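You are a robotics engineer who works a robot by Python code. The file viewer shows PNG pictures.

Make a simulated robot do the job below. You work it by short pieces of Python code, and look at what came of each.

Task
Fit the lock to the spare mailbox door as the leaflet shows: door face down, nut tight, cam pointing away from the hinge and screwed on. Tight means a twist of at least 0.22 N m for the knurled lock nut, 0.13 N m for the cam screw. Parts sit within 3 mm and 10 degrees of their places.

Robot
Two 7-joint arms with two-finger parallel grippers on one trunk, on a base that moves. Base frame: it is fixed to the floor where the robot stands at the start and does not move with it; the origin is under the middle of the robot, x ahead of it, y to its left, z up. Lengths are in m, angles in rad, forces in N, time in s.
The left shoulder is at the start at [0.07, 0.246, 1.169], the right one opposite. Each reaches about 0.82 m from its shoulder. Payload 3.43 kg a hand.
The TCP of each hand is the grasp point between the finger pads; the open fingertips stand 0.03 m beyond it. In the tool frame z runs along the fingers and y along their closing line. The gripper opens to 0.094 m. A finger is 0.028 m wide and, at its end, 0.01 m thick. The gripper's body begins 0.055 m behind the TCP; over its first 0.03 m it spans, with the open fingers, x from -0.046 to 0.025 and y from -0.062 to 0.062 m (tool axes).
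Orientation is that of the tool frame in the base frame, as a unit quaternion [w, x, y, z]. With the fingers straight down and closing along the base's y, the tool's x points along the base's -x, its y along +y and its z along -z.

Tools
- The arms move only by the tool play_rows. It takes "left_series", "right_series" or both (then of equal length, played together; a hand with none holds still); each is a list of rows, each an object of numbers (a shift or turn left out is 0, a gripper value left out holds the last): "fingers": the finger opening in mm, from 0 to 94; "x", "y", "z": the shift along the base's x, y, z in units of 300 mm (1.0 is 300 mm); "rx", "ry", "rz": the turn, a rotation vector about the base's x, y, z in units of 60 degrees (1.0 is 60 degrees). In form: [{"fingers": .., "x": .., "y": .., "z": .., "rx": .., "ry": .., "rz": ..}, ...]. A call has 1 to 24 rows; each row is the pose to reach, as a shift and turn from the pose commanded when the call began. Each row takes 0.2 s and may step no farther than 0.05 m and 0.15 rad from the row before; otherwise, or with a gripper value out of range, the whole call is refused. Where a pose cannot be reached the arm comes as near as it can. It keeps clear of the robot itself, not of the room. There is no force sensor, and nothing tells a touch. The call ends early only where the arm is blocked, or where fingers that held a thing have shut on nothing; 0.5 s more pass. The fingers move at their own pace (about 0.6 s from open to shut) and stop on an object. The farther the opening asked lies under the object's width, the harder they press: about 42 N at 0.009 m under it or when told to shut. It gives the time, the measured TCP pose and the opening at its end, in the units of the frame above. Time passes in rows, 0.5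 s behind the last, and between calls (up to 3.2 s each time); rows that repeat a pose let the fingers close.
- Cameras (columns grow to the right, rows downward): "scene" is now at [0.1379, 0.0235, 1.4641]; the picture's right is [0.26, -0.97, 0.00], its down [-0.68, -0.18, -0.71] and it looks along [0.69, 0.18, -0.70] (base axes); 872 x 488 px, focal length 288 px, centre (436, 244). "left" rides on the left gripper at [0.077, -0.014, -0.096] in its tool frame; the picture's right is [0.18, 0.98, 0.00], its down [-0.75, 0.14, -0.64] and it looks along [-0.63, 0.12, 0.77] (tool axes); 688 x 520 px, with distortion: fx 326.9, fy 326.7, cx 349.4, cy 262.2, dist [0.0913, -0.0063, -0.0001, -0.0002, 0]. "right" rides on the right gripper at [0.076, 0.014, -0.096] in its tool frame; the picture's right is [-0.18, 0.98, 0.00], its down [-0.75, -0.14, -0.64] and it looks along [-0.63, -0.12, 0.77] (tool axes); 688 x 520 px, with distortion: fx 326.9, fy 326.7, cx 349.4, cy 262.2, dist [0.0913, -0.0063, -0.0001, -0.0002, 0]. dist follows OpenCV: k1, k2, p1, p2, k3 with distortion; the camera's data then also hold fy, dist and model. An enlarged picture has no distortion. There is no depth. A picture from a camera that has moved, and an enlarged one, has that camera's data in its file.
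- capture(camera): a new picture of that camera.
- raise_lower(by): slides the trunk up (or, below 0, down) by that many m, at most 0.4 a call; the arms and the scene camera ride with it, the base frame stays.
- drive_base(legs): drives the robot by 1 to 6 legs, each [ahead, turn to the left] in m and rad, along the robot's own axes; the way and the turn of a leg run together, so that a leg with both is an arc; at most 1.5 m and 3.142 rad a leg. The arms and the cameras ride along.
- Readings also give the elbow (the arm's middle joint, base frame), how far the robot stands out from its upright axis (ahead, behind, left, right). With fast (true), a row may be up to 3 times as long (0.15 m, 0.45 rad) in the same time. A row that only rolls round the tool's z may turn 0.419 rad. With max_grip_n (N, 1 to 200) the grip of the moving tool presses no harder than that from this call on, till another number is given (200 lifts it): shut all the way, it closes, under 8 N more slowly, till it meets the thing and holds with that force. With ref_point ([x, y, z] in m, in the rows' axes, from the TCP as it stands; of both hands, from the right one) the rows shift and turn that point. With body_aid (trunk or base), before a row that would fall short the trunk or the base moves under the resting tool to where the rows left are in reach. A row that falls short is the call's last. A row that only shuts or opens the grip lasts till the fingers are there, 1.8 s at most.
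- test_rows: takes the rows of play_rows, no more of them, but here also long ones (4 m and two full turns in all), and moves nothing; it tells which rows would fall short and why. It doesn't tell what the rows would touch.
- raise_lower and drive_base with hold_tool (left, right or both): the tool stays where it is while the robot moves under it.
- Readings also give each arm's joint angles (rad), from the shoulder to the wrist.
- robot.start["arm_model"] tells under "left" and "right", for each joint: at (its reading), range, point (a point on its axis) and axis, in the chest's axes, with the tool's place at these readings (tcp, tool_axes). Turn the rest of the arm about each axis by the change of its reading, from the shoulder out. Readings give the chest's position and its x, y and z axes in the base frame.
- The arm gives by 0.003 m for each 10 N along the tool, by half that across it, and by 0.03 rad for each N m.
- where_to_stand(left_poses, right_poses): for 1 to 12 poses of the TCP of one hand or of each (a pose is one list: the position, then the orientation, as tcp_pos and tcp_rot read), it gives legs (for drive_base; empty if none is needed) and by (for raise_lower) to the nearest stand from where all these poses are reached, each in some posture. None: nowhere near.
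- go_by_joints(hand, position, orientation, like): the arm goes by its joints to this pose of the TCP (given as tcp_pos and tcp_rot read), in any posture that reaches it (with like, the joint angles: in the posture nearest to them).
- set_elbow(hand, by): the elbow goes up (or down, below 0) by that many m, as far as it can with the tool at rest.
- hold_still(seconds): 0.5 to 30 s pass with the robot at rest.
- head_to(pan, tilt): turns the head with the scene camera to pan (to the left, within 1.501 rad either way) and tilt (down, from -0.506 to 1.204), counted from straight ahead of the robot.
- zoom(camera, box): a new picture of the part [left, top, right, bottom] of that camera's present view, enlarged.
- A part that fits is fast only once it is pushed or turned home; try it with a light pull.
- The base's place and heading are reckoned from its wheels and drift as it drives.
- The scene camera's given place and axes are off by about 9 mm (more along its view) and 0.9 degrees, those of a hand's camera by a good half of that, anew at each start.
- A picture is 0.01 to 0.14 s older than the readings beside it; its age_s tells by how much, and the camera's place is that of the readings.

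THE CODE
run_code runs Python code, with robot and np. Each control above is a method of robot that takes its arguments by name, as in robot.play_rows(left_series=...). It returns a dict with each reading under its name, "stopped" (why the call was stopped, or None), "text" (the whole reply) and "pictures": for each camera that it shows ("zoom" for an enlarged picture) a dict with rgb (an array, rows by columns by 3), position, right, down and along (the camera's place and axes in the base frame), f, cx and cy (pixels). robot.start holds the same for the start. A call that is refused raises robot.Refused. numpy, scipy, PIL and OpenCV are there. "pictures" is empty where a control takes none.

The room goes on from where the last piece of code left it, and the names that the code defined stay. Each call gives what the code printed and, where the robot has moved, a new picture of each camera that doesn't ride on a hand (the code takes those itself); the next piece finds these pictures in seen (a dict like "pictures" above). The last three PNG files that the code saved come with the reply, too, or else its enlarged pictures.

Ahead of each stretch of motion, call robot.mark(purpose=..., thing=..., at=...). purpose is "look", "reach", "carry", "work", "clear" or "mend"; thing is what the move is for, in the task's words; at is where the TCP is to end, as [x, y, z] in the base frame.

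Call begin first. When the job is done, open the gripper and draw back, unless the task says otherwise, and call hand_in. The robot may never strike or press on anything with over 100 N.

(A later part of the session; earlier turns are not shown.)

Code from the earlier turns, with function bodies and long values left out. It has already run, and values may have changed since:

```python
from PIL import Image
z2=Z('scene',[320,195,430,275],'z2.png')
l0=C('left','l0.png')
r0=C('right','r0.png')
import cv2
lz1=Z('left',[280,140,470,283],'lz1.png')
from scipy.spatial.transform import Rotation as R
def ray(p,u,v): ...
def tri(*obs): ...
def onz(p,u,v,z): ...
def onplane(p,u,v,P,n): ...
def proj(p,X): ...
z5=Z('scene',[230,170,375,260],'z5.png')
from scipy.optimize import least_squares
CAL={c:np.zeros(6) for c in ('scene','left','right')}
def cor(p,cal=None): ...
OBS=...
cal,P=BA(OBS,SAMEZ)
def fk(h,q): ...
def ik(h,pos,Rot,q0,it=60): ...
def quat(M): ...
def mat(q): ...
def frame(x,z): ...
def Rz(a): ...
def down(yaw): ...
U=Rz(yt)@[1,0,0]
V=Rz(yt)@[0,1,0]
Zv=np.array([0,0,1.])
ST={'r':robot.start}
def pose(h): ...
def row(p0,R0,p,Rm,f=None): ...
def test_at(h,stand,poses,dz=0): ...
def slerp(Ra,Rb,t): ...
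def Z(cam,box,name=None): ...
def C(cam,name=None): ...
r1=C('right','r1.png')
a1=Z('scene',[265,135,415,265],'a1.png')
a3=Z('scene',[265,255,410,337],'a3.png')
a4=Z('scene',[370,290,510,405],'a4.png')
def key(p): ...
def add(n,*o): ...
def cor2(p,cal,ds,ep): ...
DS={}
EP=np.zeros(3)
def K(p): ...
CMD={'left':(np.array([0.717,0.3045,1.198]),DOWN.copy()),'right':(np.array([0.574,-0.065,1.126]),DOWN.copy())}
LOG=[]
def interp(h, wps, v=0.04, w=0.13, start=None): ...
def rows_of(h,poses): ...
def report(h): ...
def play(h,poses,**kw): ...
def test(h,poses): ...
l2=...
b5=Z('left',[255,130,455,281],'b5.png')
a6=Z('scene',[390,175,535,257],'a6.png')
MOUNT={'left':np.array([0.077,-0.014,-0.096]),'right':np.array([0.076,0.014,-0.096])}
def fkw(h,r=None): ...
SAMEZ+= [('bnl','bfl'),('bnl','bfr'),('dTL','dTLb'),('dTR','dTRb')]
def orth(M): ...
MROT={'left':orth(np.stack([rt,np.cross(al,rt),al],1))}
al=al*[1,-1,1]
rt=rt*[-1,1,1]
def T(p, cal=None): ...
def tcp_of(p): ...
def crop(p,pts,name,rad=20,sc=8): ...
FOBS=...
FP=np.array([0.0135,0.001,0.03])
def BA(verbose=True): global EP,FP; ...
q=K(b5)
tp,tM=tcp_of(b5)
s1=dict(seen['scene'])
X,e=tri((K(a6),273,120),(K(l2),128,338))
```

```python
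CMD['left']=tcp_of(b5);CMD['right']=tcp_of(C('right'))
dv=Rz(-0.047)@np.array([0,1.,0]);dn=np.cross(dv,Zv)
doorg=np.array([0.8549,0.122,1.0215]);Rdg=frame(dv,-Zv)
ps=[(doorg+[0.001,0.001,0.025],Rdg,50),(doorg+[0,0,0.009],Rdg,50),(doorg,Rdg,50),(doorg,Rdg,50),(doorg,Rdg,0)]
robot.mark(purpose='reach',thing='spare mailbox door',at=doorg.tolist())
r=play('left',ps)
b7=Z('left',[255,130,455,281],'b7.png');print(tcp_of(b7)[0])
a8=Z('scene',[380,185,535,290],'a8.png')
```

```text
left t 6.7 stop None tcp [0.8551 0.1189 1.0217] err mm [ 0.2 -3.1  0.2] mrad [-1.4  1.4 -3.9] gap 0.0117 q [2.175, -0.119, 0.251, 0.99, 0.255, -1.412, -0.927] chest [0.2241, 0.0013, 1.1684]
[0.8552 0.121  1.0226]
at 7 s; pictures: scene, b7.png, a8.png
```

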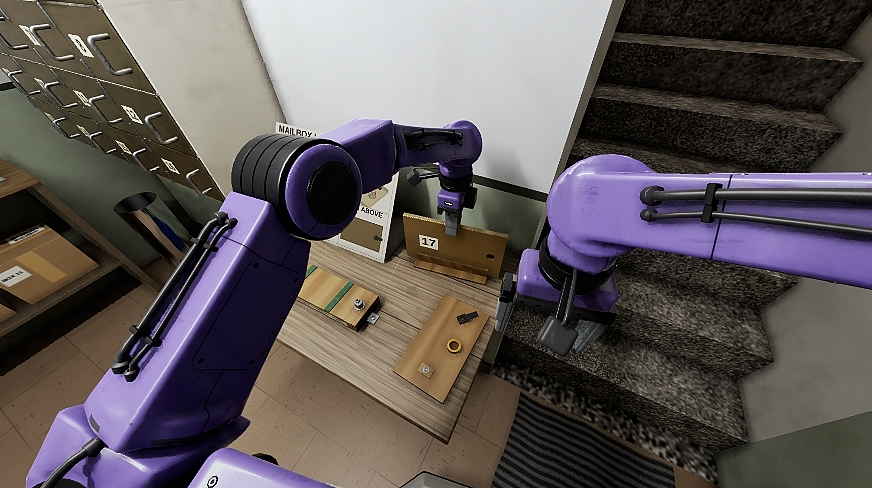

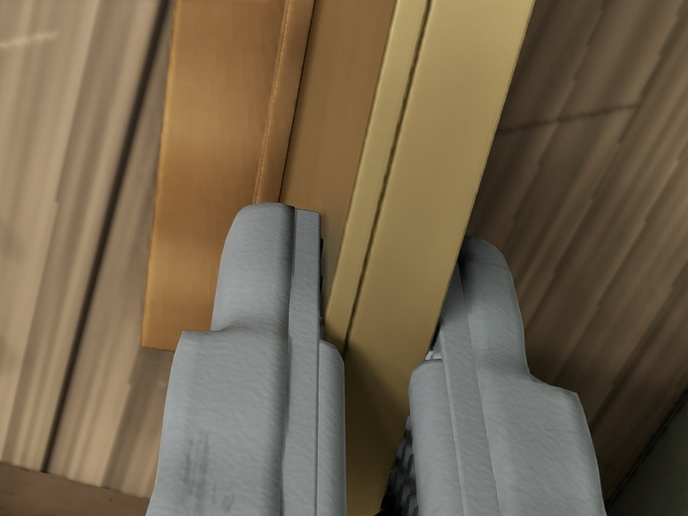

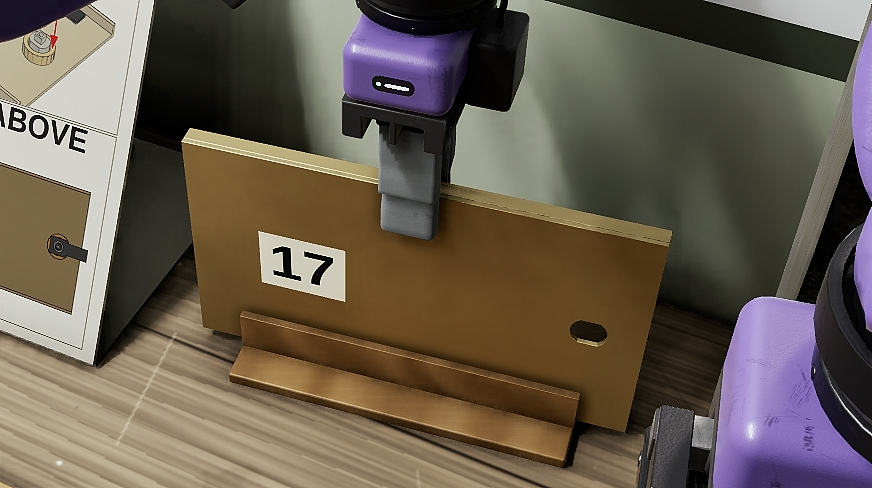

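```python
from scipy.interpolate import PchipInterpolator as PCH
tp,tM=tcp_of(b7)
holeT=tM.T@(P['dhole']-tp);holeT[1]=-0.006
cornT=np.array([tM.T@(P[n]-tp) for n in ('dTL','dTR','dBR','dBL')]);print(holeT,cornT)
jv=(P['jtnl']+P['jtfl']-P['jtnr']-P['jtfr']);print(np.degrees(np.arctan2(jv[0],jv[1])))
yt=-np.arctan2(jv[0],jv[1]);U=Rz(yt)@[1,0,0];V=Rz(yt)@[0,1,0]
lock=P['locktop'].copy()
Rdp=frame(V,U);hov=lock+[0,0,0.018]-Rdp@holeT;print(hov)
g=CMD['left'][0]
kt=[0,3,7,11,15,19,23]
kp=np.array([g,g+[0,0,.04],g+[-.08,.02,.05],[0.68,0.26,1.045],[0.625,0.375,1.0],hov+[0.005,0,.025],hov])
kr=[0,0,.1,.35,.72,.97,1]
fp_=PCH(kt,kp);fr=PCH(kt,kr)
psL=[(fp_(i),slerp(Rdg,Rdp,float(fr(i))),None) for i in range(1,24)]
sh=np.array([0.294,0.248,1.168])
for p,M,_ in psL:
    c=p+cornT@M.T;print(p,round(np.linalg.norm(p-0.19*M[:,2]-sh),3),'BL',c[3],'minz',c[:,2].min().round(3))
print(test('left',psL))
# right hand
camp=lock-V*0.485;camp[2]=1.06
th=np.radians(27);az=Rz(np.radians(-9))@V
zt_=az*np.sin(th)-Zv*np.cos(th);Ro=frame(-az,zt_)
for azd in (-9,0,9):
    az=Rz(np.radians(azd))@V;zt_=az*np.sin(th)-Zv*np.cos(th);Ro=frame(-az,zt_);po=camp-Ro@MOUNT['right']
    print(azd,po,proj(T(r1),Ro.T@(lock-po)))
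```

```text
[-0.0994 -0.006   0.0832] [[ 0.127  -0.0064  0.009 ]
 [-0.1296 -0.0061  0.0093]
 [-0.1297 -0.0053  0.1564]
 [ 0.1274 -0.0061  0.1559]]
11.677958959488828
[0.5948 0.4068 0.9382]
[0.8549 0.122  1.0389] 0.578 BL [0.8548 0.2495 0.883 ] minz 0.882
[0.8549 0.122  1.0532] 0.58 BL [0.8548 0.2495 0.8973] minz 0.897
[0.8549 0.122  1.0615] 0.581 BL [0.8548 0.2495 0.9056] minz 0.905
[0.8465 0.1235 1.0655] 0.57 BL [0.8487 0.2508 0.9094] minz 0.909
[0.8258 0.1277 1.0687] 0.543 BL [0.834  0.2543 0.9122] minz 0.912
[0.7996 0.1341 1.0708] 0.508 BL [0.8162 0.2596 0.9141] minz 0.914
[0.7749 0.142  1.0715] 0.472 BL [0.8007 0.2663 0.9151] minz 0.915
[0.7511 0.1598 1.0689] 0.431 BL [0.7886 0.2825 0.9137] minz 0.914
[0.7253 0.1907 1.0624] 0.382 BL [0.7782 0.3113 0.91  ] minz 0.91
[0.7006 0.2268 1.0538] 0.333 BL [0.7709 0.3448 0.9065] minz 0.907
[0.68  0.26  1.045] 0.292 BL [0.7681 0.3751 0.9052] minz 0.905
[0.6632 0.292  1.0352] 0.258 BL [0.7705 0.4039 0.9065] minz 0.907
[0.6481 0.3258 1.0234] 0.237 BL [0.7754 0.4339 0.9108] minz 0.911
[0.6352 0.3555 1.0112] 0.234 BL [0.7798 0.4599 0.9175] minz 0.918
[0.625 0.375 1.   ] 0.242 BL [0.782  0.4763 0.9249] minz 0.925
[0.6166 0.387  0.99  ] 0.254 BL [0.7827 0.4857 0.9331] minz 0.933
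[0.6091 0.3971 0.9803] 0.272 BL [0.7818 0.4936 0.9423] minz 0.942
[0.6033 0.4042 0.9713] 0.29 BL [0.7796 0.4989 0.949 ] minz 0.949
[0.5998 0.4068 0.9632] 0.302 BL [0.7774 0.5007 0.9493] minz 0.949
[0.5978 0.4068 0.956 ] 0.309 BL [0.7759 0.5004 0.9453] minz 0.945
[0.5962 0.4068 0.9494] 0.315 BL [0.7745 0.5002 0.9411] minz 0.941
[0.5952 0.4068 0.9434] 0.32 BL [0.7736 0.5    0.9367] minz 0.937
[0.5948 0.4068 0.9382] 0.324 BL [0.7733 0.5    0.9321] minz 0.932
left hand would fall short: row 13, 14, 15, 16, 17, 18, 19, 20, 21, 22, 23 (row 13: joint 4 at its end (1 is at the shoulder); short by 0.03 m and 0.105 rad; another posture of the arm reaches the last pose; with body_aid the robot looks for a place from which the rows are in reach)
-9 [ 0.6104 -0.0831  1.009 ] [[441.9961 288.2262]]
0 [ 0.5942 -0.0762  1.009 ] [[390.4102 295.8071]]
9 [ 0.5772 -0.0718  1.009 ] [[340.7632 300.9602]]
at 7 s; pictures: scene
```

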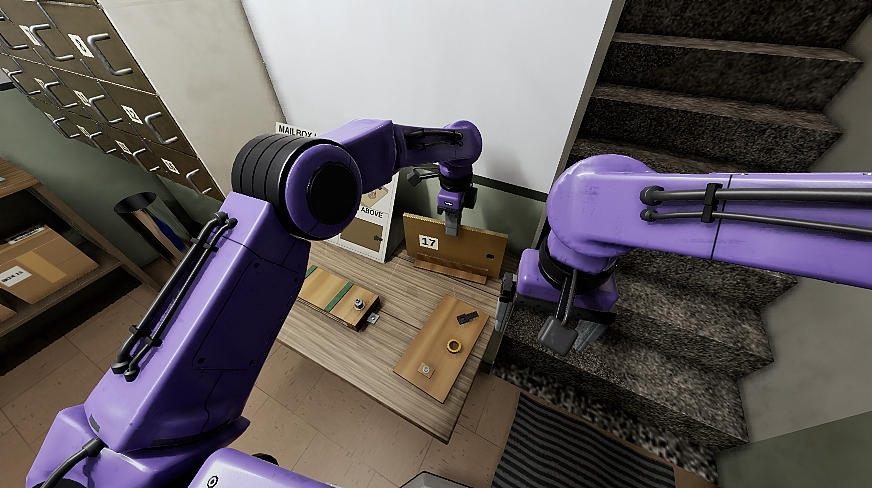

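```python
print('leaflet BL',onz(K(a1),185,323,0.86))
kt=[0,3,7,12,16,20,24]
kp=np.array([g,g+[0,0,.042],[0.775,0.16,1.088],[0.69,0.34,1.08],[0.652,0.45,1.03],[0.612,0.432,0.975],hov])
kr=[0,0,.07,.27,.6,.92,1]
fp_=PCH(kt,kp);fr=PCH(kt,kr)
psL=[(fp_(i),slerp(Rdg,Rdp,float(fr(i))),None) for i in range(1,25)]
pp,MM=CMD['left']
for p,M,_ in psL:
    c=p+cornT@M.T;print(p,round(np.linalg.norm(p-0.19*M[:,2]-sh),3),'BL',c[3],'BR',c[2],'lockT',M.T@(lock-p),round(np.linalg.norm(p-pp),3),round(R.from_matrix(M@MM.T).magnitude(),3));pp,MM=p,M
print(test('left',psL))
az=Rz(np.radians(6))@V;zt_=az*np.sin(th)-Zv*np.cos(th);Ro=frame(-az,zt_);po=camp-Ro@MOUNT['right']
p0,R0=CMD['right'];ss=lambda t:(lambda t:t*t*(3-2*t))(min(1,max(0,t)))
psR=[(p0+(po-p0)*ss((i-6)/18),slerp(R0,Ro,ss((i-6)/18)),None) for i in range(1,25)]
print(test('right',psR))
```

```text
leaflet BL [0.8865 0.7222 0.86  ]
[0.8549 0.122  1.0382] 0.578 BL [0.8548 0.2495 0.8823] BR [ 0.8435 -0.0073  0.8817] lockT [ 0.1611 -0.2065  0.124 ] 0.017 0.0
[0.8549 0.122  1.0526] 0.58 BL [0.8548 0.2495 0.8967] BR [ 0.8435 -0.0073  0.8962] lockT [ 0.1611 -0.2065  0.1384] 0.014 0.0
[0.8549 0.122  1.0635] 0.581 BL [0.8548 0.2495 0.9076] BR [ 0.8435 -0.0073  0.9071] lockT [ 0.1611 -0.2065  0.1493] 0.011 0.0
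[0.8459 0.1252 1.0722] 0.571 BL [0.8474 0.2525 0.9162] BR [ 0.8359 -0.0044  0.9158] lockT [ 0.1583 -0.1991  0.1559] 0.013 0.01
[0.8242 0.1336 1.0801] 0.545 BL [0.83   0.2605 0.9237] BR [0.818  0.0036 0.9239] lockT [ 0.1509 -0.1816  0.159 ] 0.025 0.026
[0.7978 0.1458 1.0858] 0.512 BL [0.8095 0.2719 0.9292] BR [0.7968 0.0151 0.9301] lockT [ 0.1401 -0.1611  0.1597] 0.03 0.036
[0.775 0.16  1.088] 0.481 BL [0.7931 0.2853 0.9313] BR [0.7795 0.0285 0.933 ] lockT [ 0.1272 -0.1443  0.1579] 0.027 0.039
[0.7563 0.1832 1.0876] 0.451 BL [0.7815 0.3076 0.9312] BR [0.7669 0.0509 0.9336] lockT [ 0.1052 -0.1315  0.1541] 0.03 0.043
[0.7376 0.2191 1.0866] 0.419 BL [0.7716 0.3423 0.9309] BR [0.7558 0.0857 0.9342] lockT [ 0.0706 -0.1193  0.1501] 0.04 0.054
[0.7198 0.2614 1.0849] 0.389 BL [0.7641 0.3832 0.9307] BR [0.7468 0.1267 0.9351] lockT [ 0.0298 -0.1086  0.1466] 0.046 0.064
[0.7036 0.3038 1.0827] 0.365 BL [0.7597 0.4239 0.931 ] BR [0.7406 0.1675 0.9364] lockT [-0.0111 -0.1004  0.1434] 0.045 0.073
[0.69 0.34 1.08] 0.345 BL [0.759  0.4582 0.9322] BR [0.7378 0.202  0.9385] lockT [-0.0459 -0.0957  0.14  ] 0.039 0.082
[0.6791 0.3746 1.073 ] 0.33 BL [0.7642 0.4903 0.9317] BR [0.7401 0.2344 0.9391] lockT [-0.0792 -0.0942  0.1316] 0.037 0.106
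[0.6698 0.4105 1.0601] 0.319 BL [0.7741 0.5229 0.9294] BR [0.7463 0.2674 0.9376] lockT [-0.114  -0.0923  0.1177] 0.039 0.133
[0.6612 0.4386 1.0446] 0.314 BL [0.7843 0.5475 0.9282] BR [0.7525 0.2925 0.9367] lockT [-0.1411 -0.088   0.1034] 0.033 0.144
[0.652 0.45  1.03 ] 0.308 BL [0.791  0.5556 0.9295] BR [0.7553 0.3011 0.9378] lockT [-0.1515 -0.082   0.0923] 0.021 0.137
[0.6414 0.4482 1.0161] 0.299 BL [0.7943 0.5506 0.9342] BR [0.7547 0.2966 0.9418] lockT [-0.1484 -0.0754  0.0841] 0.018 0.141
[0.6301 0.4436 1.0015] 0.297 BL [0.7948 0.5428 0.9413] BR [0.7512 0.2895 0.9474] lockT [-0.1423 -0.0681  0.0787] 0.019 0.15
[0.6198 0.4378 0.9873] 0.302 BL [0.7919 0.5344 0.9473] BR [0.7451 0.2817 0.9517] lockT [-0.1348 -0.0605  0.0767] 0.018 0.13
[0.612 0.432 0.975] 0.308 BL [0.7875 0.5272 0.9483] BR [0.7387 0.2748 0.9513] lockT [-0.1277 -0.0527  0.0773] 0.016 0.083
[0.6062 0.4265 0.9644] 0.313 BL [0.7831 0.5209 0.9454] BR [0.7333 0.2686 0.9477] lockT [-0.1211 -0.0449  0.079 ] 0.013 0.048
[0.6011 0.4204 0.9546] 0.318 BL [0.779  0.5141 0.9422] BR [0.7282 0.2621 0.9437] lockT [-0.1141 -0.0377  0.0809] 0.013 0.04
[0.5972 0.4138 0.9458] 0.322 BL [0.7755 0.5071 0.938 ] BR [0.7242 0.2552 0.939 ] lockT [-0.1067 -0.0308  0.0825] 0.012 0.028
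[0.5948 0.4068 0.9382] 0.324 BL [0.7733 0.5    0.9321] BR [0.7217 0.2481 0.9329] lockT [-0.0994 -0.024   0.0832] 0.011 0.01
every row is in reach
every row is in reach
at 7 s; pictures: scene
```

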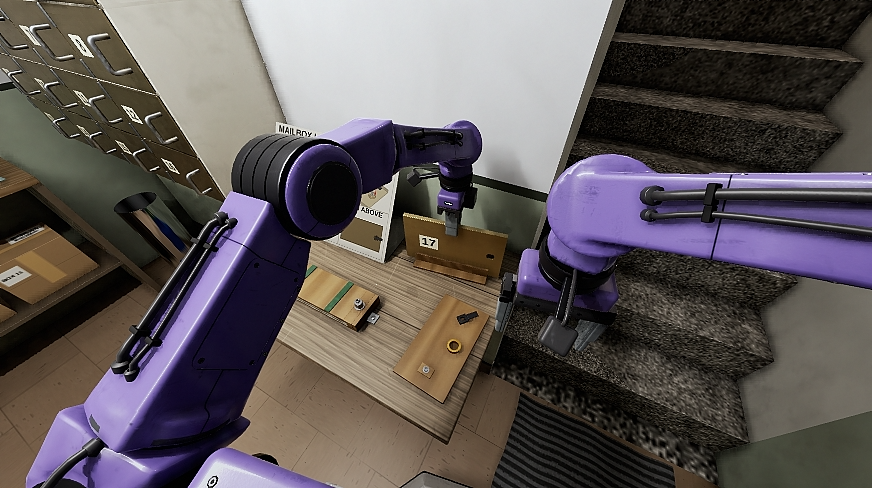

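```python
def play2(pl,pr,**kw):
    r=robot.play_rows(left_series=rows_of('left',pl),right_series=rows_of('right',pr),**kw);ST['r']=r
    for h,ps in (('left',pl),('right',pr)):
        CMD[h]=(np.array(ps[-1][0],float),ps[-1][1]);LOG.append((h,CMD[h],r));report(h)
    if r['stopped']: print(r['text'])
    return r
p0,R0=CMD['right']
tt=np.r_[0,0,0.03,np.linspace(0.1,0.96,12),1]
psR=[(p0+(po-p0)*t,slerp(R0,Ro,t),None) for t in tt]
robot.mark(purpose='carry',thing='spare mailbox door',at=[0.595,0.407,0.905])
r=play2(psL[:16],psR)
b8=Z('left',[255,130,455,281],'b8.png');print(tcp_of(b8)[0])
r2=C('right','r2.png')
```

```text
left t 11.6 stop None tcp [0.6508 0.4471 1.0307] err mm [-1.2 -2.9  0.7] mrad [-1.   5.   0.6] gap 0.0116 q [2.58, 2.412, 0.869, 2.323, -1.555, -1.365, -1.265] chest [0.2244, 0.0018, 1.1689]
right t 11.6 stop None tcp [ 0.5839 -0.0728  1.008 ] err mm [ 1.   0.1 -1. ] mrad [-0.9 -1.2  1.3] gap 0.0941 q [2.248, 0.915, 0.937, 2.374, -0.984, -0.915, 0.005] chest [0.2244, 0.0018, 1.1689]
[0.6501 0.4495 1.0304]
at 12 s; pictures: scene, b8.png, r2.png
```

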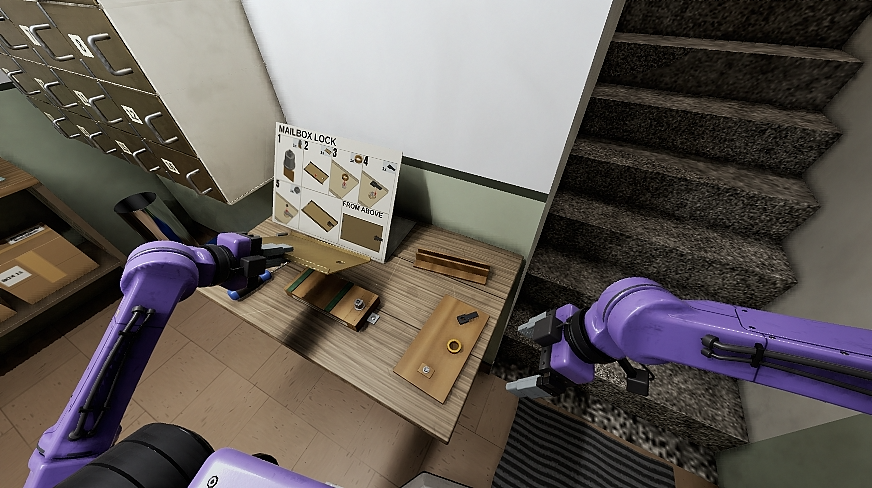

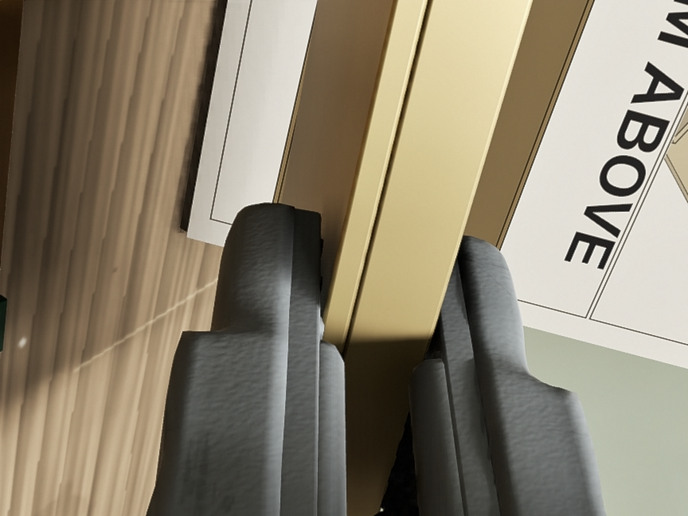

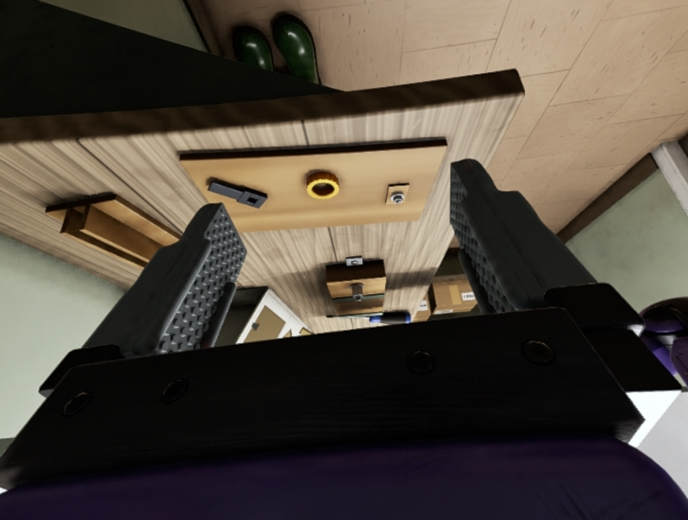

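```python
a9=Z('scene',[268,118,413,200],'a9.png')
c2=Z('right',[300,245,415,332],'c2.png')
c3=Z('right',[170,125,460,240],'c3.png')
```

```text
at 12 s; pictures: a9.png, c2.png, c3.png
```

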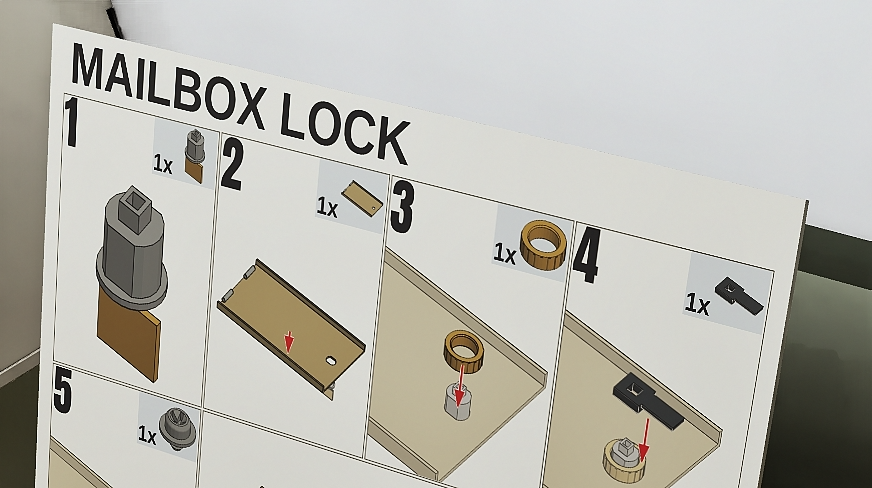

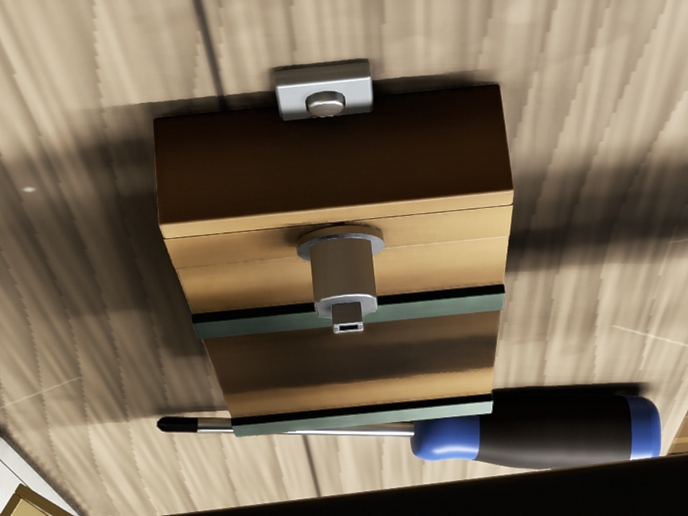

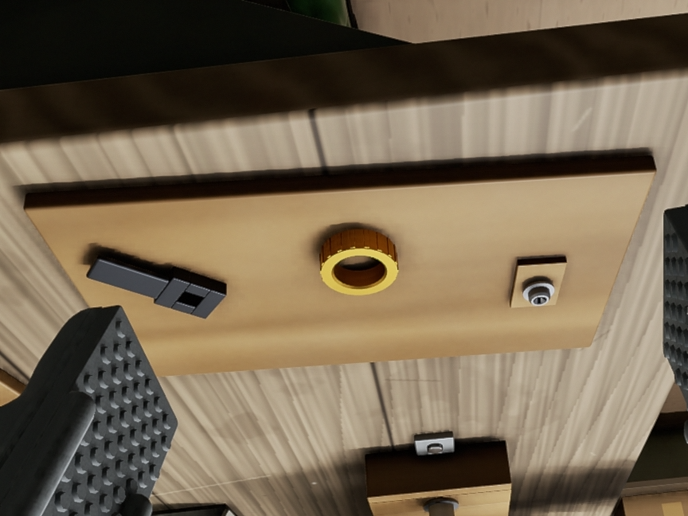

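```python
c4=Z('right',[195,160,280,224],'c4.png')
c5=Z('right',[295,145,420,225],'c5.png')
a10=Z('scene',[262,175,407,257],'a10.png')
```

```text
at 12 s; pictures: c4.png, c5.png, a10.png
```

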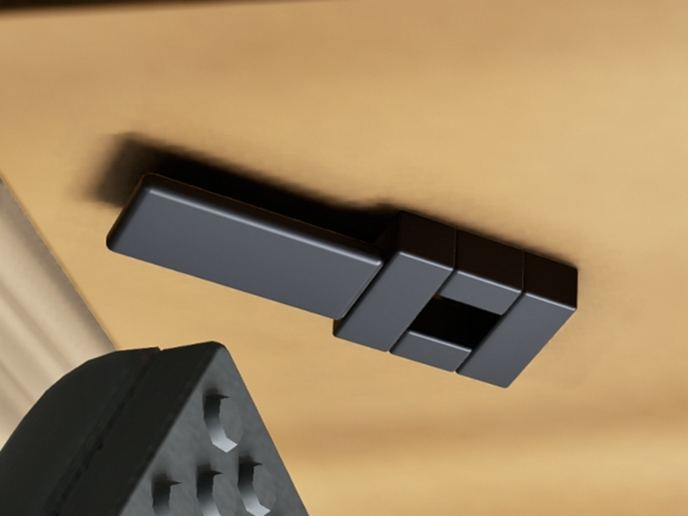

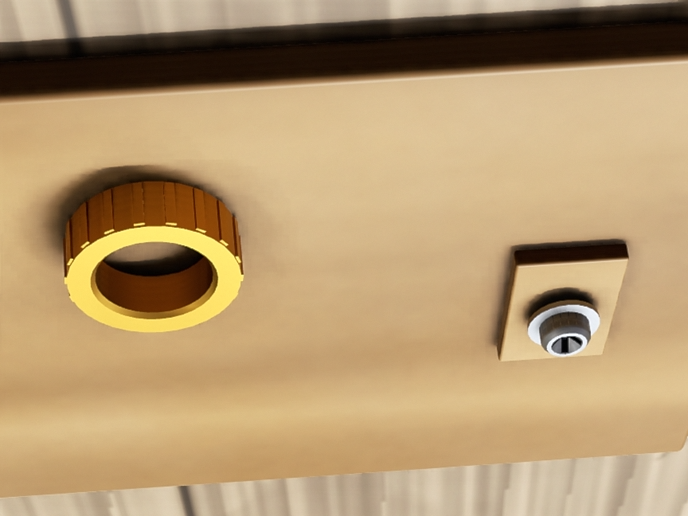

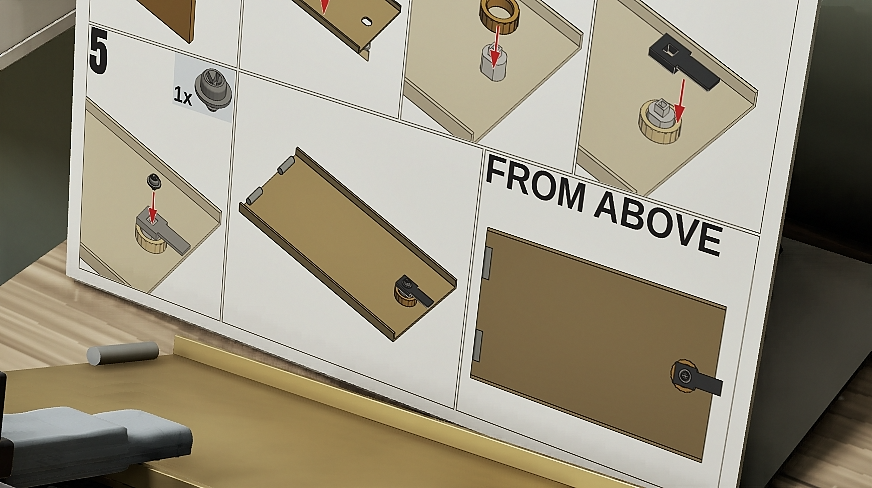

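```python
add('locktop',(c2,348.5,327.5));add('jtnr',(c2,513,190));add('jtfr',(c2,160,224));add('jbnr',(c2,500,84));add('dot',(c2,28.5,189.5));add('sdtip',(c2,157,425))
add('g1',(c2,193.5,323.5));add('g2',(c2,199,339))
add('bnl',(c3,592,347));add('bnr',(c3,656,169));add('bfr',(c3,24,208));add('nut',(c5,154,279));add('screw',(c5,567,344.5));add('camhole',(c4,455,322))
BA()
lock=P['locktop'].copy()
jv=(P['jtnl']+P['jtfl']-P['jtnr']-P['jtfr']);yt=-np.arctan2(jv[0],jv[1]);U=Rz(yt)@[1,0,0];V=Rz(yt)@[0,1,0];print(np.degrees(yt))
tp,tM=tcp_of(b7);holeT=tM.T@(P['dhole']-tp);holeT[1]=-0.006;print(holeT)
Rdp=frame(V,U);hov=lock+[0,0,0.012]-Rdp@holeT;print(hov)
```

```text
{'scene': array([ 0.0032,  0.0022, -0.0123, -0.0194, -0.0085,  0.0007]), 'left': array([-0.0037, -0.0039,  0.0013, -0.0018,  0.0001, -0.0043]), 'right': array([ 0.0057,  0.0009,  0.0011,  0.0028, -0.002 , -0.0015])} [-0.      0.0001  0.0032] [0.0139 0.001  0.0299] [-0.   0.  -0.1  0.8 -0.  -0.1 -0.  -0.1 -0.  -0.1  0.2 -0.9  0.1  0.3
 -0.1 -0.7  0.1  1.3]
left [0.4218 0.2899 1.2939] [-0.0002  0.0001  0.0003  0.      0.0001  0.0001]
left [0.6402 0.2939 1.296 ] [ 0.      0.     -0.0002  0.0001 -0.0001  0.0005]
left [0.8532 0.2049 1.1589] [-0.0001 -0.0002  0.0001 -0.0004  0.0002 -0.0002]
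right [ 0.2755 -0.0533  1.2216] [ 0.0001  0.      0.      0.0002  0.     -0.0002]
right [ 0.4966 -0.0499  1.2228] [ 0.0002  0.0001  0.0002  0.0004 -0.0004 -0.0001]
right [ 0.5593 -0.1813  1.0602] [ 0.0001 -0.     -0.0004 -0.0009 -0.0002 -0.0005]
scene [0.1379 0.0235 1.4641] [ 0.0001 -0.0001  0.      0.0009  0.0001 -0.0005]
scene [0.3582 0.0257 1.4645] [-0.0001  0.0001 -0.     -0.0006  0.      0.0003]
scene [0.3625 0.0258 1.464 ] [-0.0001 -0.      0.     -0.0002  0.0002  0.0002]
locktop [0.656  0.2926 0.9144] [1.0, 1.0, 0.6, 1.4, 0.3]
jtnr [0.6078 0.2803 0.8893] [0.4, 0.7, 0.7, 0.9, 0.4]
jtfr [0.6955 0.2625 0.8891] [0.6, 1.4, 1.0, 0.4, 0.0]
jtnl [0.6523 0.4973 0.8892] [0.8, 1.6, 1.0, 0.8]
jtfl [0.7406 0.4796 0.8893] [2.9, 0.8, 0.4, 0.6]
jbnr [0.6079 0.2806 0.8602] [1.7, 0.8, 1.4, 0.8, 1.7]
jbnl [0.6525 0.4983 0.8602] [1.0, 0.5, 0.3]
bnl [0.5476 0.1712 0.866 ] [0.9, 2.5, 3.6, 0.6, 2.2]
bnr [0.5161 0.0556 0.8659] [0.6, 0.4, 0.8, 0.1]
screw [0.5652 0.1038 0.8778] [0.6, 1.1, 0.4, 0.4, 0.2]
nut [0.6291 0.0609 0.8756] [0.4, 1.2, 0.4, 0.4, 0.4, 0.4]
camhole [0.6986 0.0564 0.8732] [0.6, 2.3, 0.8, 1.3, 0.5]
leaf [0.8142 0.3024 0.8604] [1.4, 1.6, 3.0, 0.7, 1.4]
dot [0.7433 0.2947 0.86  ] [1.3, 0.5, 0.6, 0.7, 0.9]
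dTL [0.8548 0.2481 1.0142] [1.5, 0.3, 0.6, 0.5]
dTLb [0.8662 0.248  1.0142] [1.2, 0.4, 0.3, 0.4]
dTR [ 0.8425 -0.008   1.0142] [0.8, 0.1, 0.6]
dTRb [ 0.8536 -0.008   1.0142] [1.2, 0.4, 0.3]
dBL [0.855  0.2482 0.8673] [0.8, 0.9, 1.0]
dBR [ 0.843  -0.0085  0.8672] [2.2, 0.7, 0.2]
dhole [0.8441 0.022  0.9404] [0.6, 0.3, 0.5]
rackL [0.8483 0.2212 0.8921] [1.6, 0.1, 0.8]
rackR [0.8384 0.0207 0.8929] [0.9, 0.3, 0.2, 0.3]
sdtip [0.7886 0.5355 0.866 ] [1.4, 0.6, 0.6]
g1 [0.7102 0.3349 0.8928] [1.7, 0.5, 0.7, 0.3]
g2 [0.7135 0.3498 0.8929] [0.7, 1.3, 0.5, 0.5]
bfl [0.7603 0.1127 0.8659] [0.4, 1.3, 0.2]
bfr [ 0.7283 -0.0028  0.8661] [0.4, 0.4, 1.3, 1.7]
-11.66220849931658
[-0.0992 -0.006   0.0824]
[0.5954 0.4065 0.9324]
at 12 s; pictures: none, as the robot has not moved
```

```python
hov=lock+[0,0,0.010]-Rdp@holeT
p0,R0=CMD['left']
kt=[0,5,9];fp_=PCH(kt,np.array([p0,[0.612,0.432,0.975],hov]))
rr=[.14,.33,.52,.70,.85,.94,.985,1,1]
ps=[(fp_(i+1),slerp(R0,Rdp,rr[i]),None) for i in range(9)]
tt=test('left',ps);print(tt)
if 'every row' in tt:
    robot.mark(purpose='carry',thing='spare mailbox door',at=[0.595,0.407,0.905])
    r=play('left',ps)
    l3=C('left');print(tcp_of(l3)[0],R.from_matrix(tcp_of(l3)[1]@Rdp.T).as_rotvec())
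    def ZA(cam,X,w,name=None,ref=None):
        ref=ref or C(cam)
        u,v=proj(K(ref),X)[0];H,W=ref['rgb'].shape[:2];h=w*H/W
        u=np.clip(u,w/2,W-w/2);v=np.clip(v,h/2,H-h/2)
        return Z(cam,[u-w/2,v-h/2,u+w/2,v+h/2],name)
    a11=ZA('scene',lock+V*0.05,146,'a11.png');c6=ZA('right',lock,130,'c6.png');b9=ZA('left',lock,116,'b9.png')
```

```text
every row is in reach
left t 15.6 stop None tcp [0.5957 0.4042 0.9317] err mm [ 0.3 -2.3  1.3] mrad [-1.  10.2  5.2] gap 0.0117 q [1.391, 2.037, 0.826, 2.255, -2.082, 0.86, -2.04] chest [0.2245, 0.0014, 1.1666]
[0.5949 0.4055 0.9326] [-0.0009  0.0092  0.0061]
at 16 s; pictures: scene, a11.png, c6.png, b9.png
```

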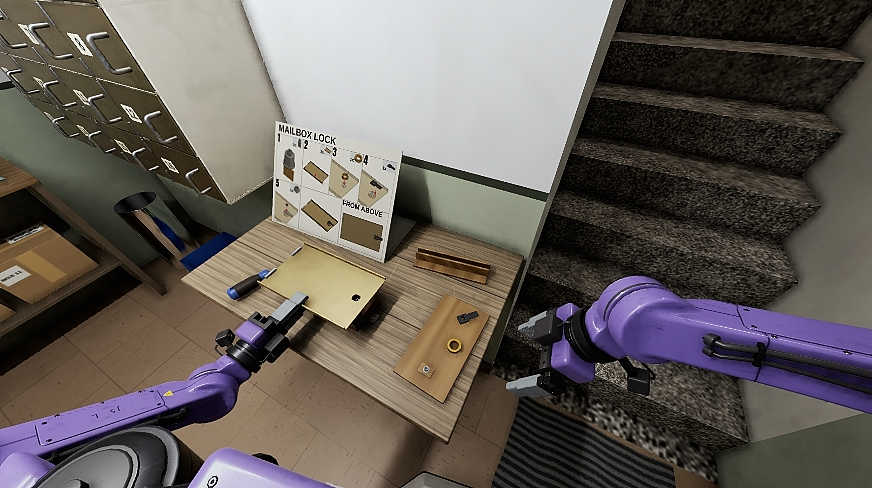

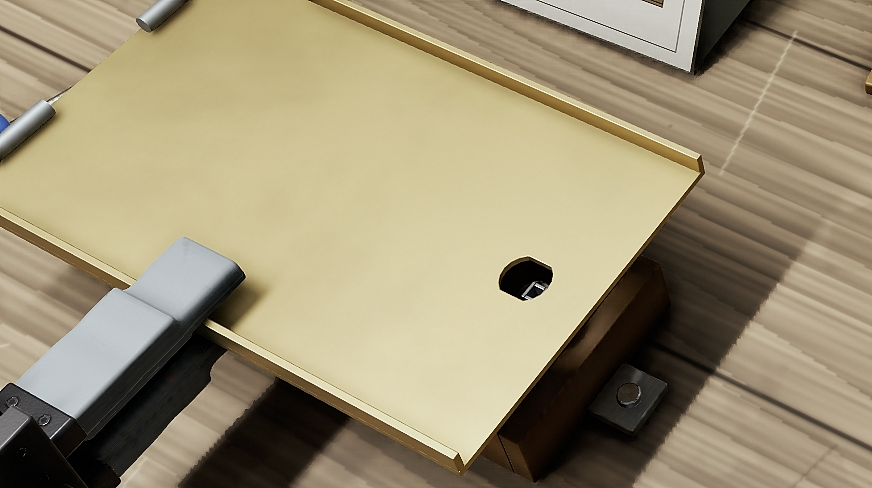

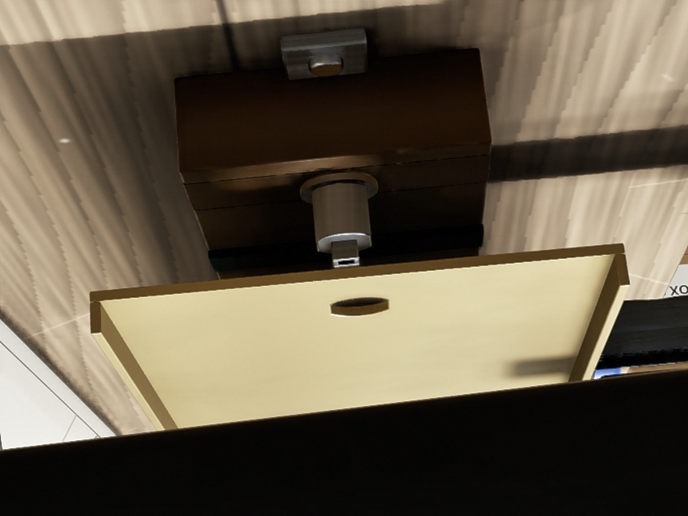

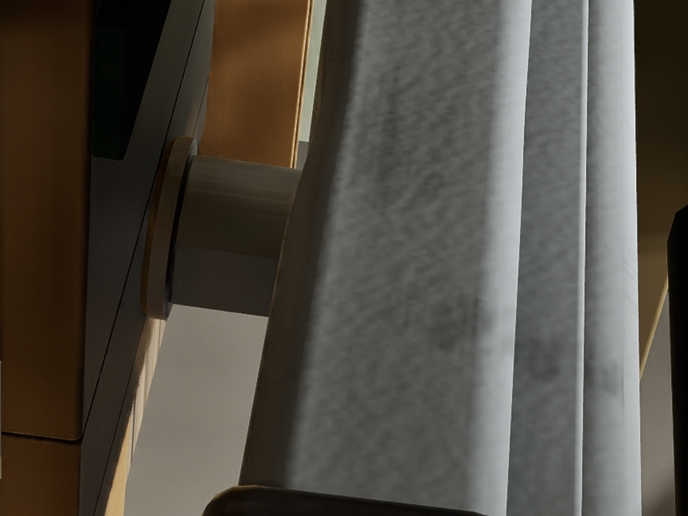

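```python
crop([a11,c6,c6,a11,a11,a3],[(525.8,279.2),(360,306.5),(346,262),(461,474),(704,172),(561.5,266)],'cr.png',rad=40,sc=4)
def uvz(X): X=np.array(X);return np.array([X@U,X@V,X[2]])
H_,e=tri((K(a11),525.8,279.2),(K(c6),360,306.5));print('hole',uvz(H_-lock),e)
print(proj(K(a11),lock),proj(K(c6),lock),proj(K(a11),P['jbnr']),proj(K(a11),P['leaf']),proj(K(c6),P['jbnr']),proj(K(c6),P['dot']))
A,e=tri((K(a11),461,475),(K(c6),623,243));print('near corner',uvz(A-lock),e)
B,e=tri((K(a11),705,173),(K(c6),89,292));print('far corner',uvz(B-lock),e)
a12=Z('scene',[245,235,400,335],'a12.png')
```

```text
hole [-0.0032 -0.0016  0.0149] [0.0, 0.0]
[[535.8633 293.4405]] [[344.2515 259.4998]] [[536.0238 483.0111]] [[693.3651  74.5086]] [[476.647   45.8754]] [[ 63.2523 138.4693]]
near corner [-0.0759 -0.0304  0.0123] [0.0003, 0.0003]
far corner [ 0.0701 -0.0315  0.0118] [0.0, 0.0]
at 16 s; pictures: cr.png, a12.png
```

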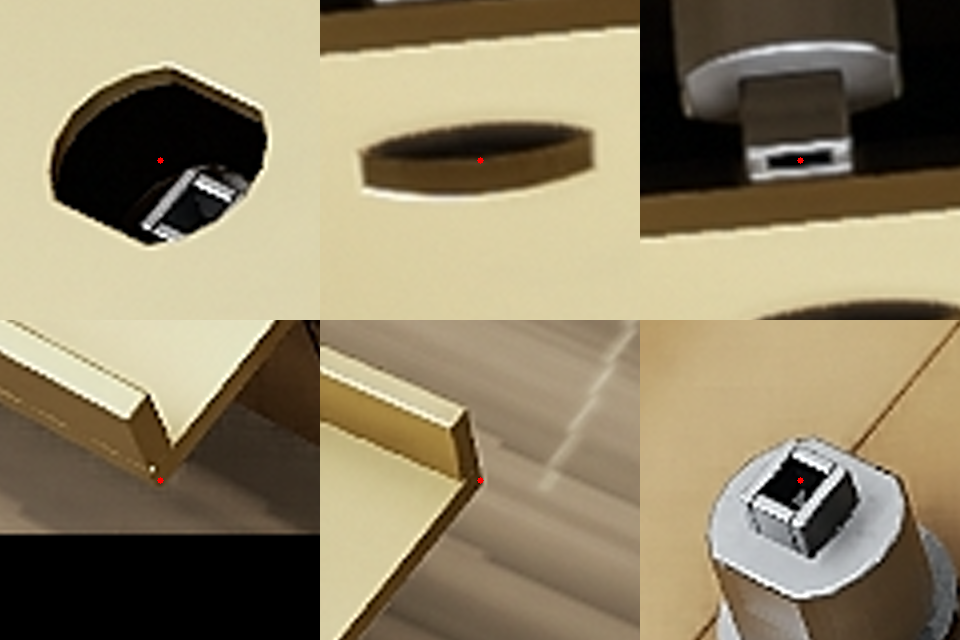

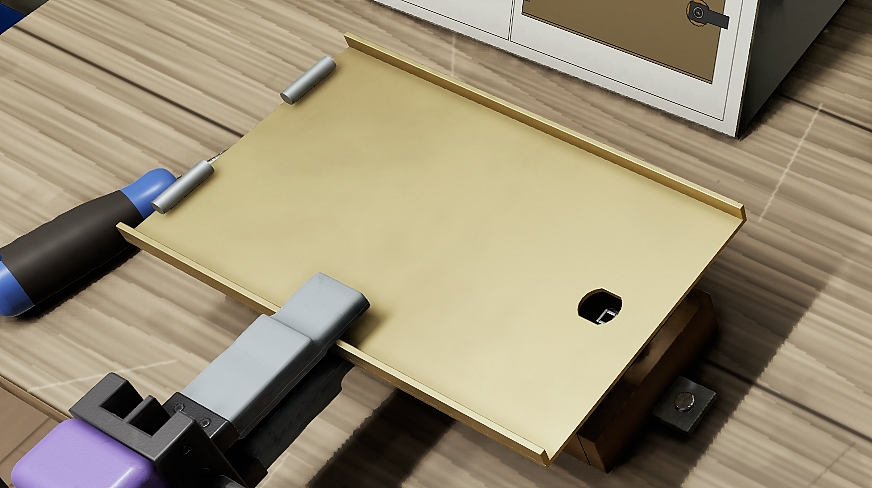

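```python
H_,e=tri((K(a11),525.2,278.2),(K(c6),359.4,306.5));L_,e2=tri((K(a11),533.05,292),(K(c6),346,262));d=uvz(H_-L_);print(d,e,e2)
# barrel top and flange heights from the side view
def height(p,u,v,X):
    o,dd=ray(K(p),u,v);t=((np.array(X)-o)[:2]@dd[:2])/(dd[:2]@dd[:2]);return o+dd*t
print('barrel top',height(c2,346,305,lock)-lock,'flange top',height(c2,341.5,247,lock)-lock)
A2=onz(K(a12),546,448,A[2]+0.0118);B2=onz(K(a12),116,225,A[2]+0.0118);C2=onz(K(a12),743,205,A[2]+0.0113);D2=onz(K(a12),346,32,A[2]+0.0113)
print(uvz(B2-A2),uvz(D2-C2))
p0,R0=CMD['left']
hole_cmd=p0+R0@holeT
R1=Rz(0.002)@R0
tgt=hole_cmd-U*d[0]-V*d[1]+[0,0,-d[2]-0.001]
p1=tgt-R1@holeT
ps=[(p1+[0,0,0.009],R1,None),(p1+[0,0,0.003],R1,None),(p1,R1,None)]
r=play('left',ps)
a13=ZA('scene',lock,100,'a13.png');c7=ZA('right',lock,100,'c7.png')
```

```text
[-0.0027 -0.002   0.0142] [0.0001, 0.0001] [0.0001, 0.0001]
barrel top [ 0.     -0.     -0.0061] flange top [-0.0002  0.     -0.022 ]
[-0.0022  0.2556  0.    ] [0.0002 0.2552 0.    ]
left t 16.8 stop None tcp [0.5969 0.4039 0.9163] err mm [-1.3 -3.9  1.1] mrad [-2.   0.2  1.2] gap 0.0117 q [1.422, 1.976, 0.757, 2.199, -2.093, 0.93, -2.073] chest [0.2245, 0.0013, 1.1666]
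at 17 s; pictures: scene, a13.png, c7.png
```

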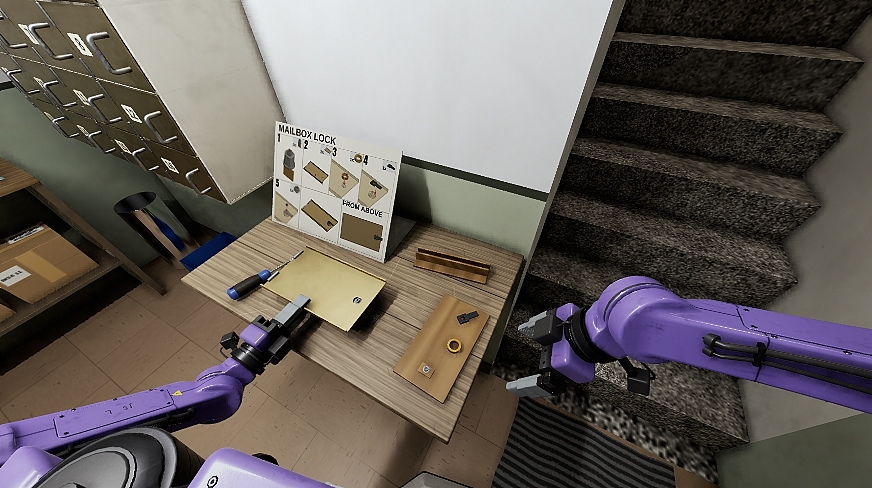

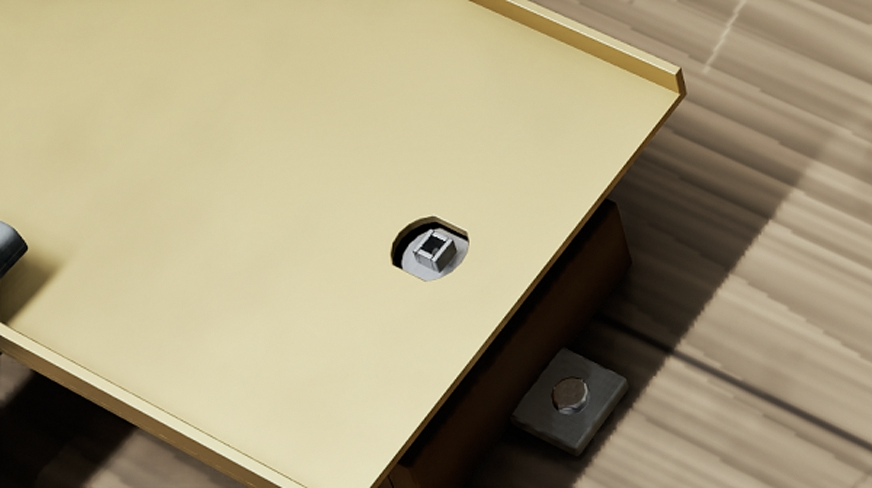

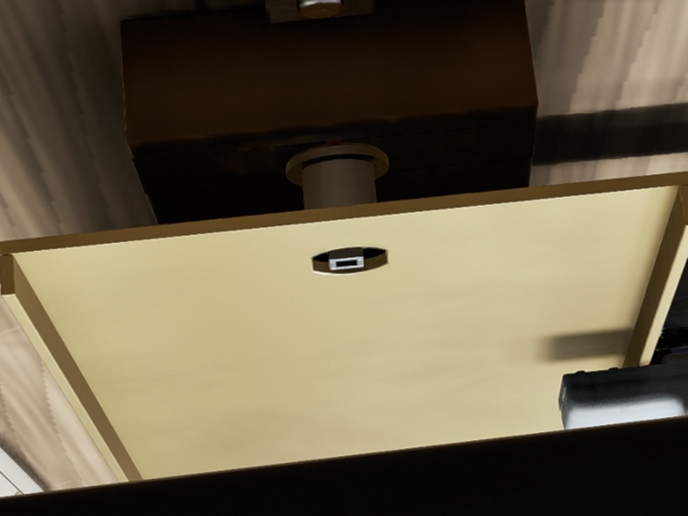

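```python
def big(items,name='cr.png',rad=50,sc=5):
    ims=[]
    for pp,u,v in items:
        M=np.array([[sc,0,rad*sc-u*sc],[0,sc,rad*sc-v*sc]],float)
        ims.append(cv2.warpAffine(np.ascontiguousarray(pp['rgb']),M,(2*rad*sc,2*rad*sc),flags=cv2.INTER_CUBIC))
    Image.fromarray(np.hstack(ims)).save(name)
big([(a13,430,248),(c7,350,260)])
```

```text
at 17 s; pictures: cr.png
```

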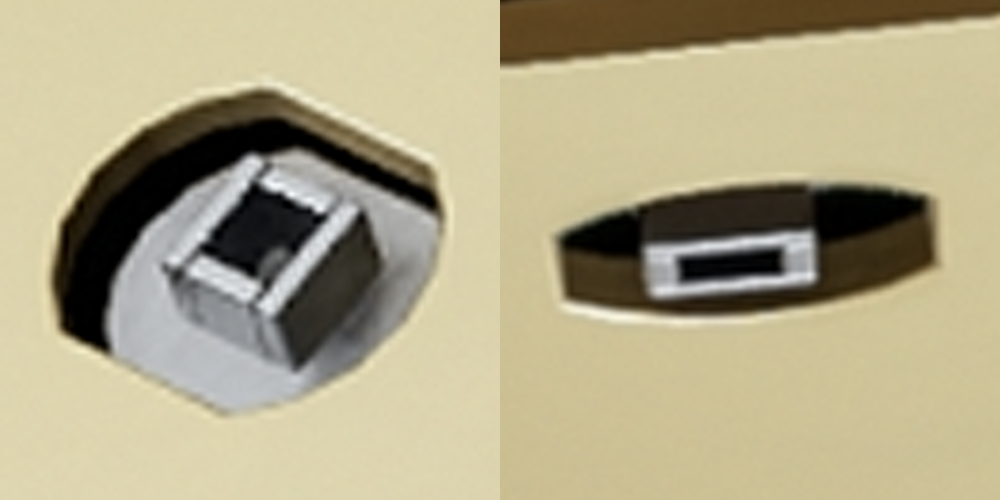

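```python
def ub(u0,v0,x,y,rad=50,sc=5): return u0+(x-rad*sc)/sc,v0+(y-rad*sc)/sc
H_,e=tri((K(a13),*ub(430,248,248,249)),(K(c7),*ub(350,260,247.5,251.3)));L_,e2=tri((K(a13),*ub(430,248,262,234.5)),(K(c7),*ub(350,260,229.75,263)));d=uvz(H_-L_);print(d*1e3,e,e2)
for xy in ((60,328),(228,416),(268,86),(436,166)): print('hole',uvz(onz(K(a13),*ub(430,248,*xy),H_[2])-L_)*1e3)
for xy in ((163,266),(269,317),(254,152),(362,203)): print('sq',uvz(onz(K(a13),*ub(430,248,*xy),L_[2])-L_)*1e3)
for xy in ((292,147),(438,213),(105,305),(125,243),(225,165)): X=uvz(onz(K(a13),*ub(430,248,*xy),L_[2]-0.006)-L_)*1e3;print('barrel',X,np.hypot(*X[:2]))
```

```text
[-0.8123  0.4256 -0.5769] [0.0001, 0.0001] [0.0001, 0.0001]
hole [-8.9369  6.1316 -0.5769]
hole [-9.2019 -4.934  -0.5769]
hole [ 7.851   5.8557 -0.5769]
hole [ 7.88   -5.0779 -0.5769]
sq [-3.7565  3.4166  0.    ]
sq [-3.7257 -3.4208  0.    ]
sq [3.9834 3.5948 0.    ]
sq [ 4.0355 -3.3867  0.    ]
barrel [ 7.7981  5.5908 -6.    ] 9.595174181521324
barrel [ 8.0105 -3.8208 -6.    ] 8.875030003069469
barrel [-4.4807  8.1952 -6.    ] 9.340117407075695
barrel [-0.9697  9.6775 -6.    ] 9.72594396385534
barrel [ 5.2876  8.0394 -6.    ] 9.622419941016078
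at 17 s; pictures: none, as the robot has not moved
```

```python
p0,R0=CMD['left']
p1=p0-U*d[0]-V*d[1]
r=play('left',[(p1+[0,0,-0.0005],R0,None),(p1+[0,0,-0.002],R0,None),(p1+[0,0,-0.004],R0,None),(p1+[0,0,-0.006],R0,None)])
a14=ZA('scene',lock,100,'a14.png');c8=ZA('right',lock,100,'c8.png')
big([(a14,434,256),(c8,346,240)])
```

```text
left t 18.2 stop None tcp [0.5989 0.4039 0.9108] err mm [-0.  -3.3  1.6] mrad [-2.   0.2  1.2] gap 0.0117 q [1.433, 1.955, 0.735, 2.183, -2.093, 0.953, -2.086] chest [0.2244, 0.0012, 1.1666]
at 18 s; pictures: scene, a14.png, c8.png, cr.png
```

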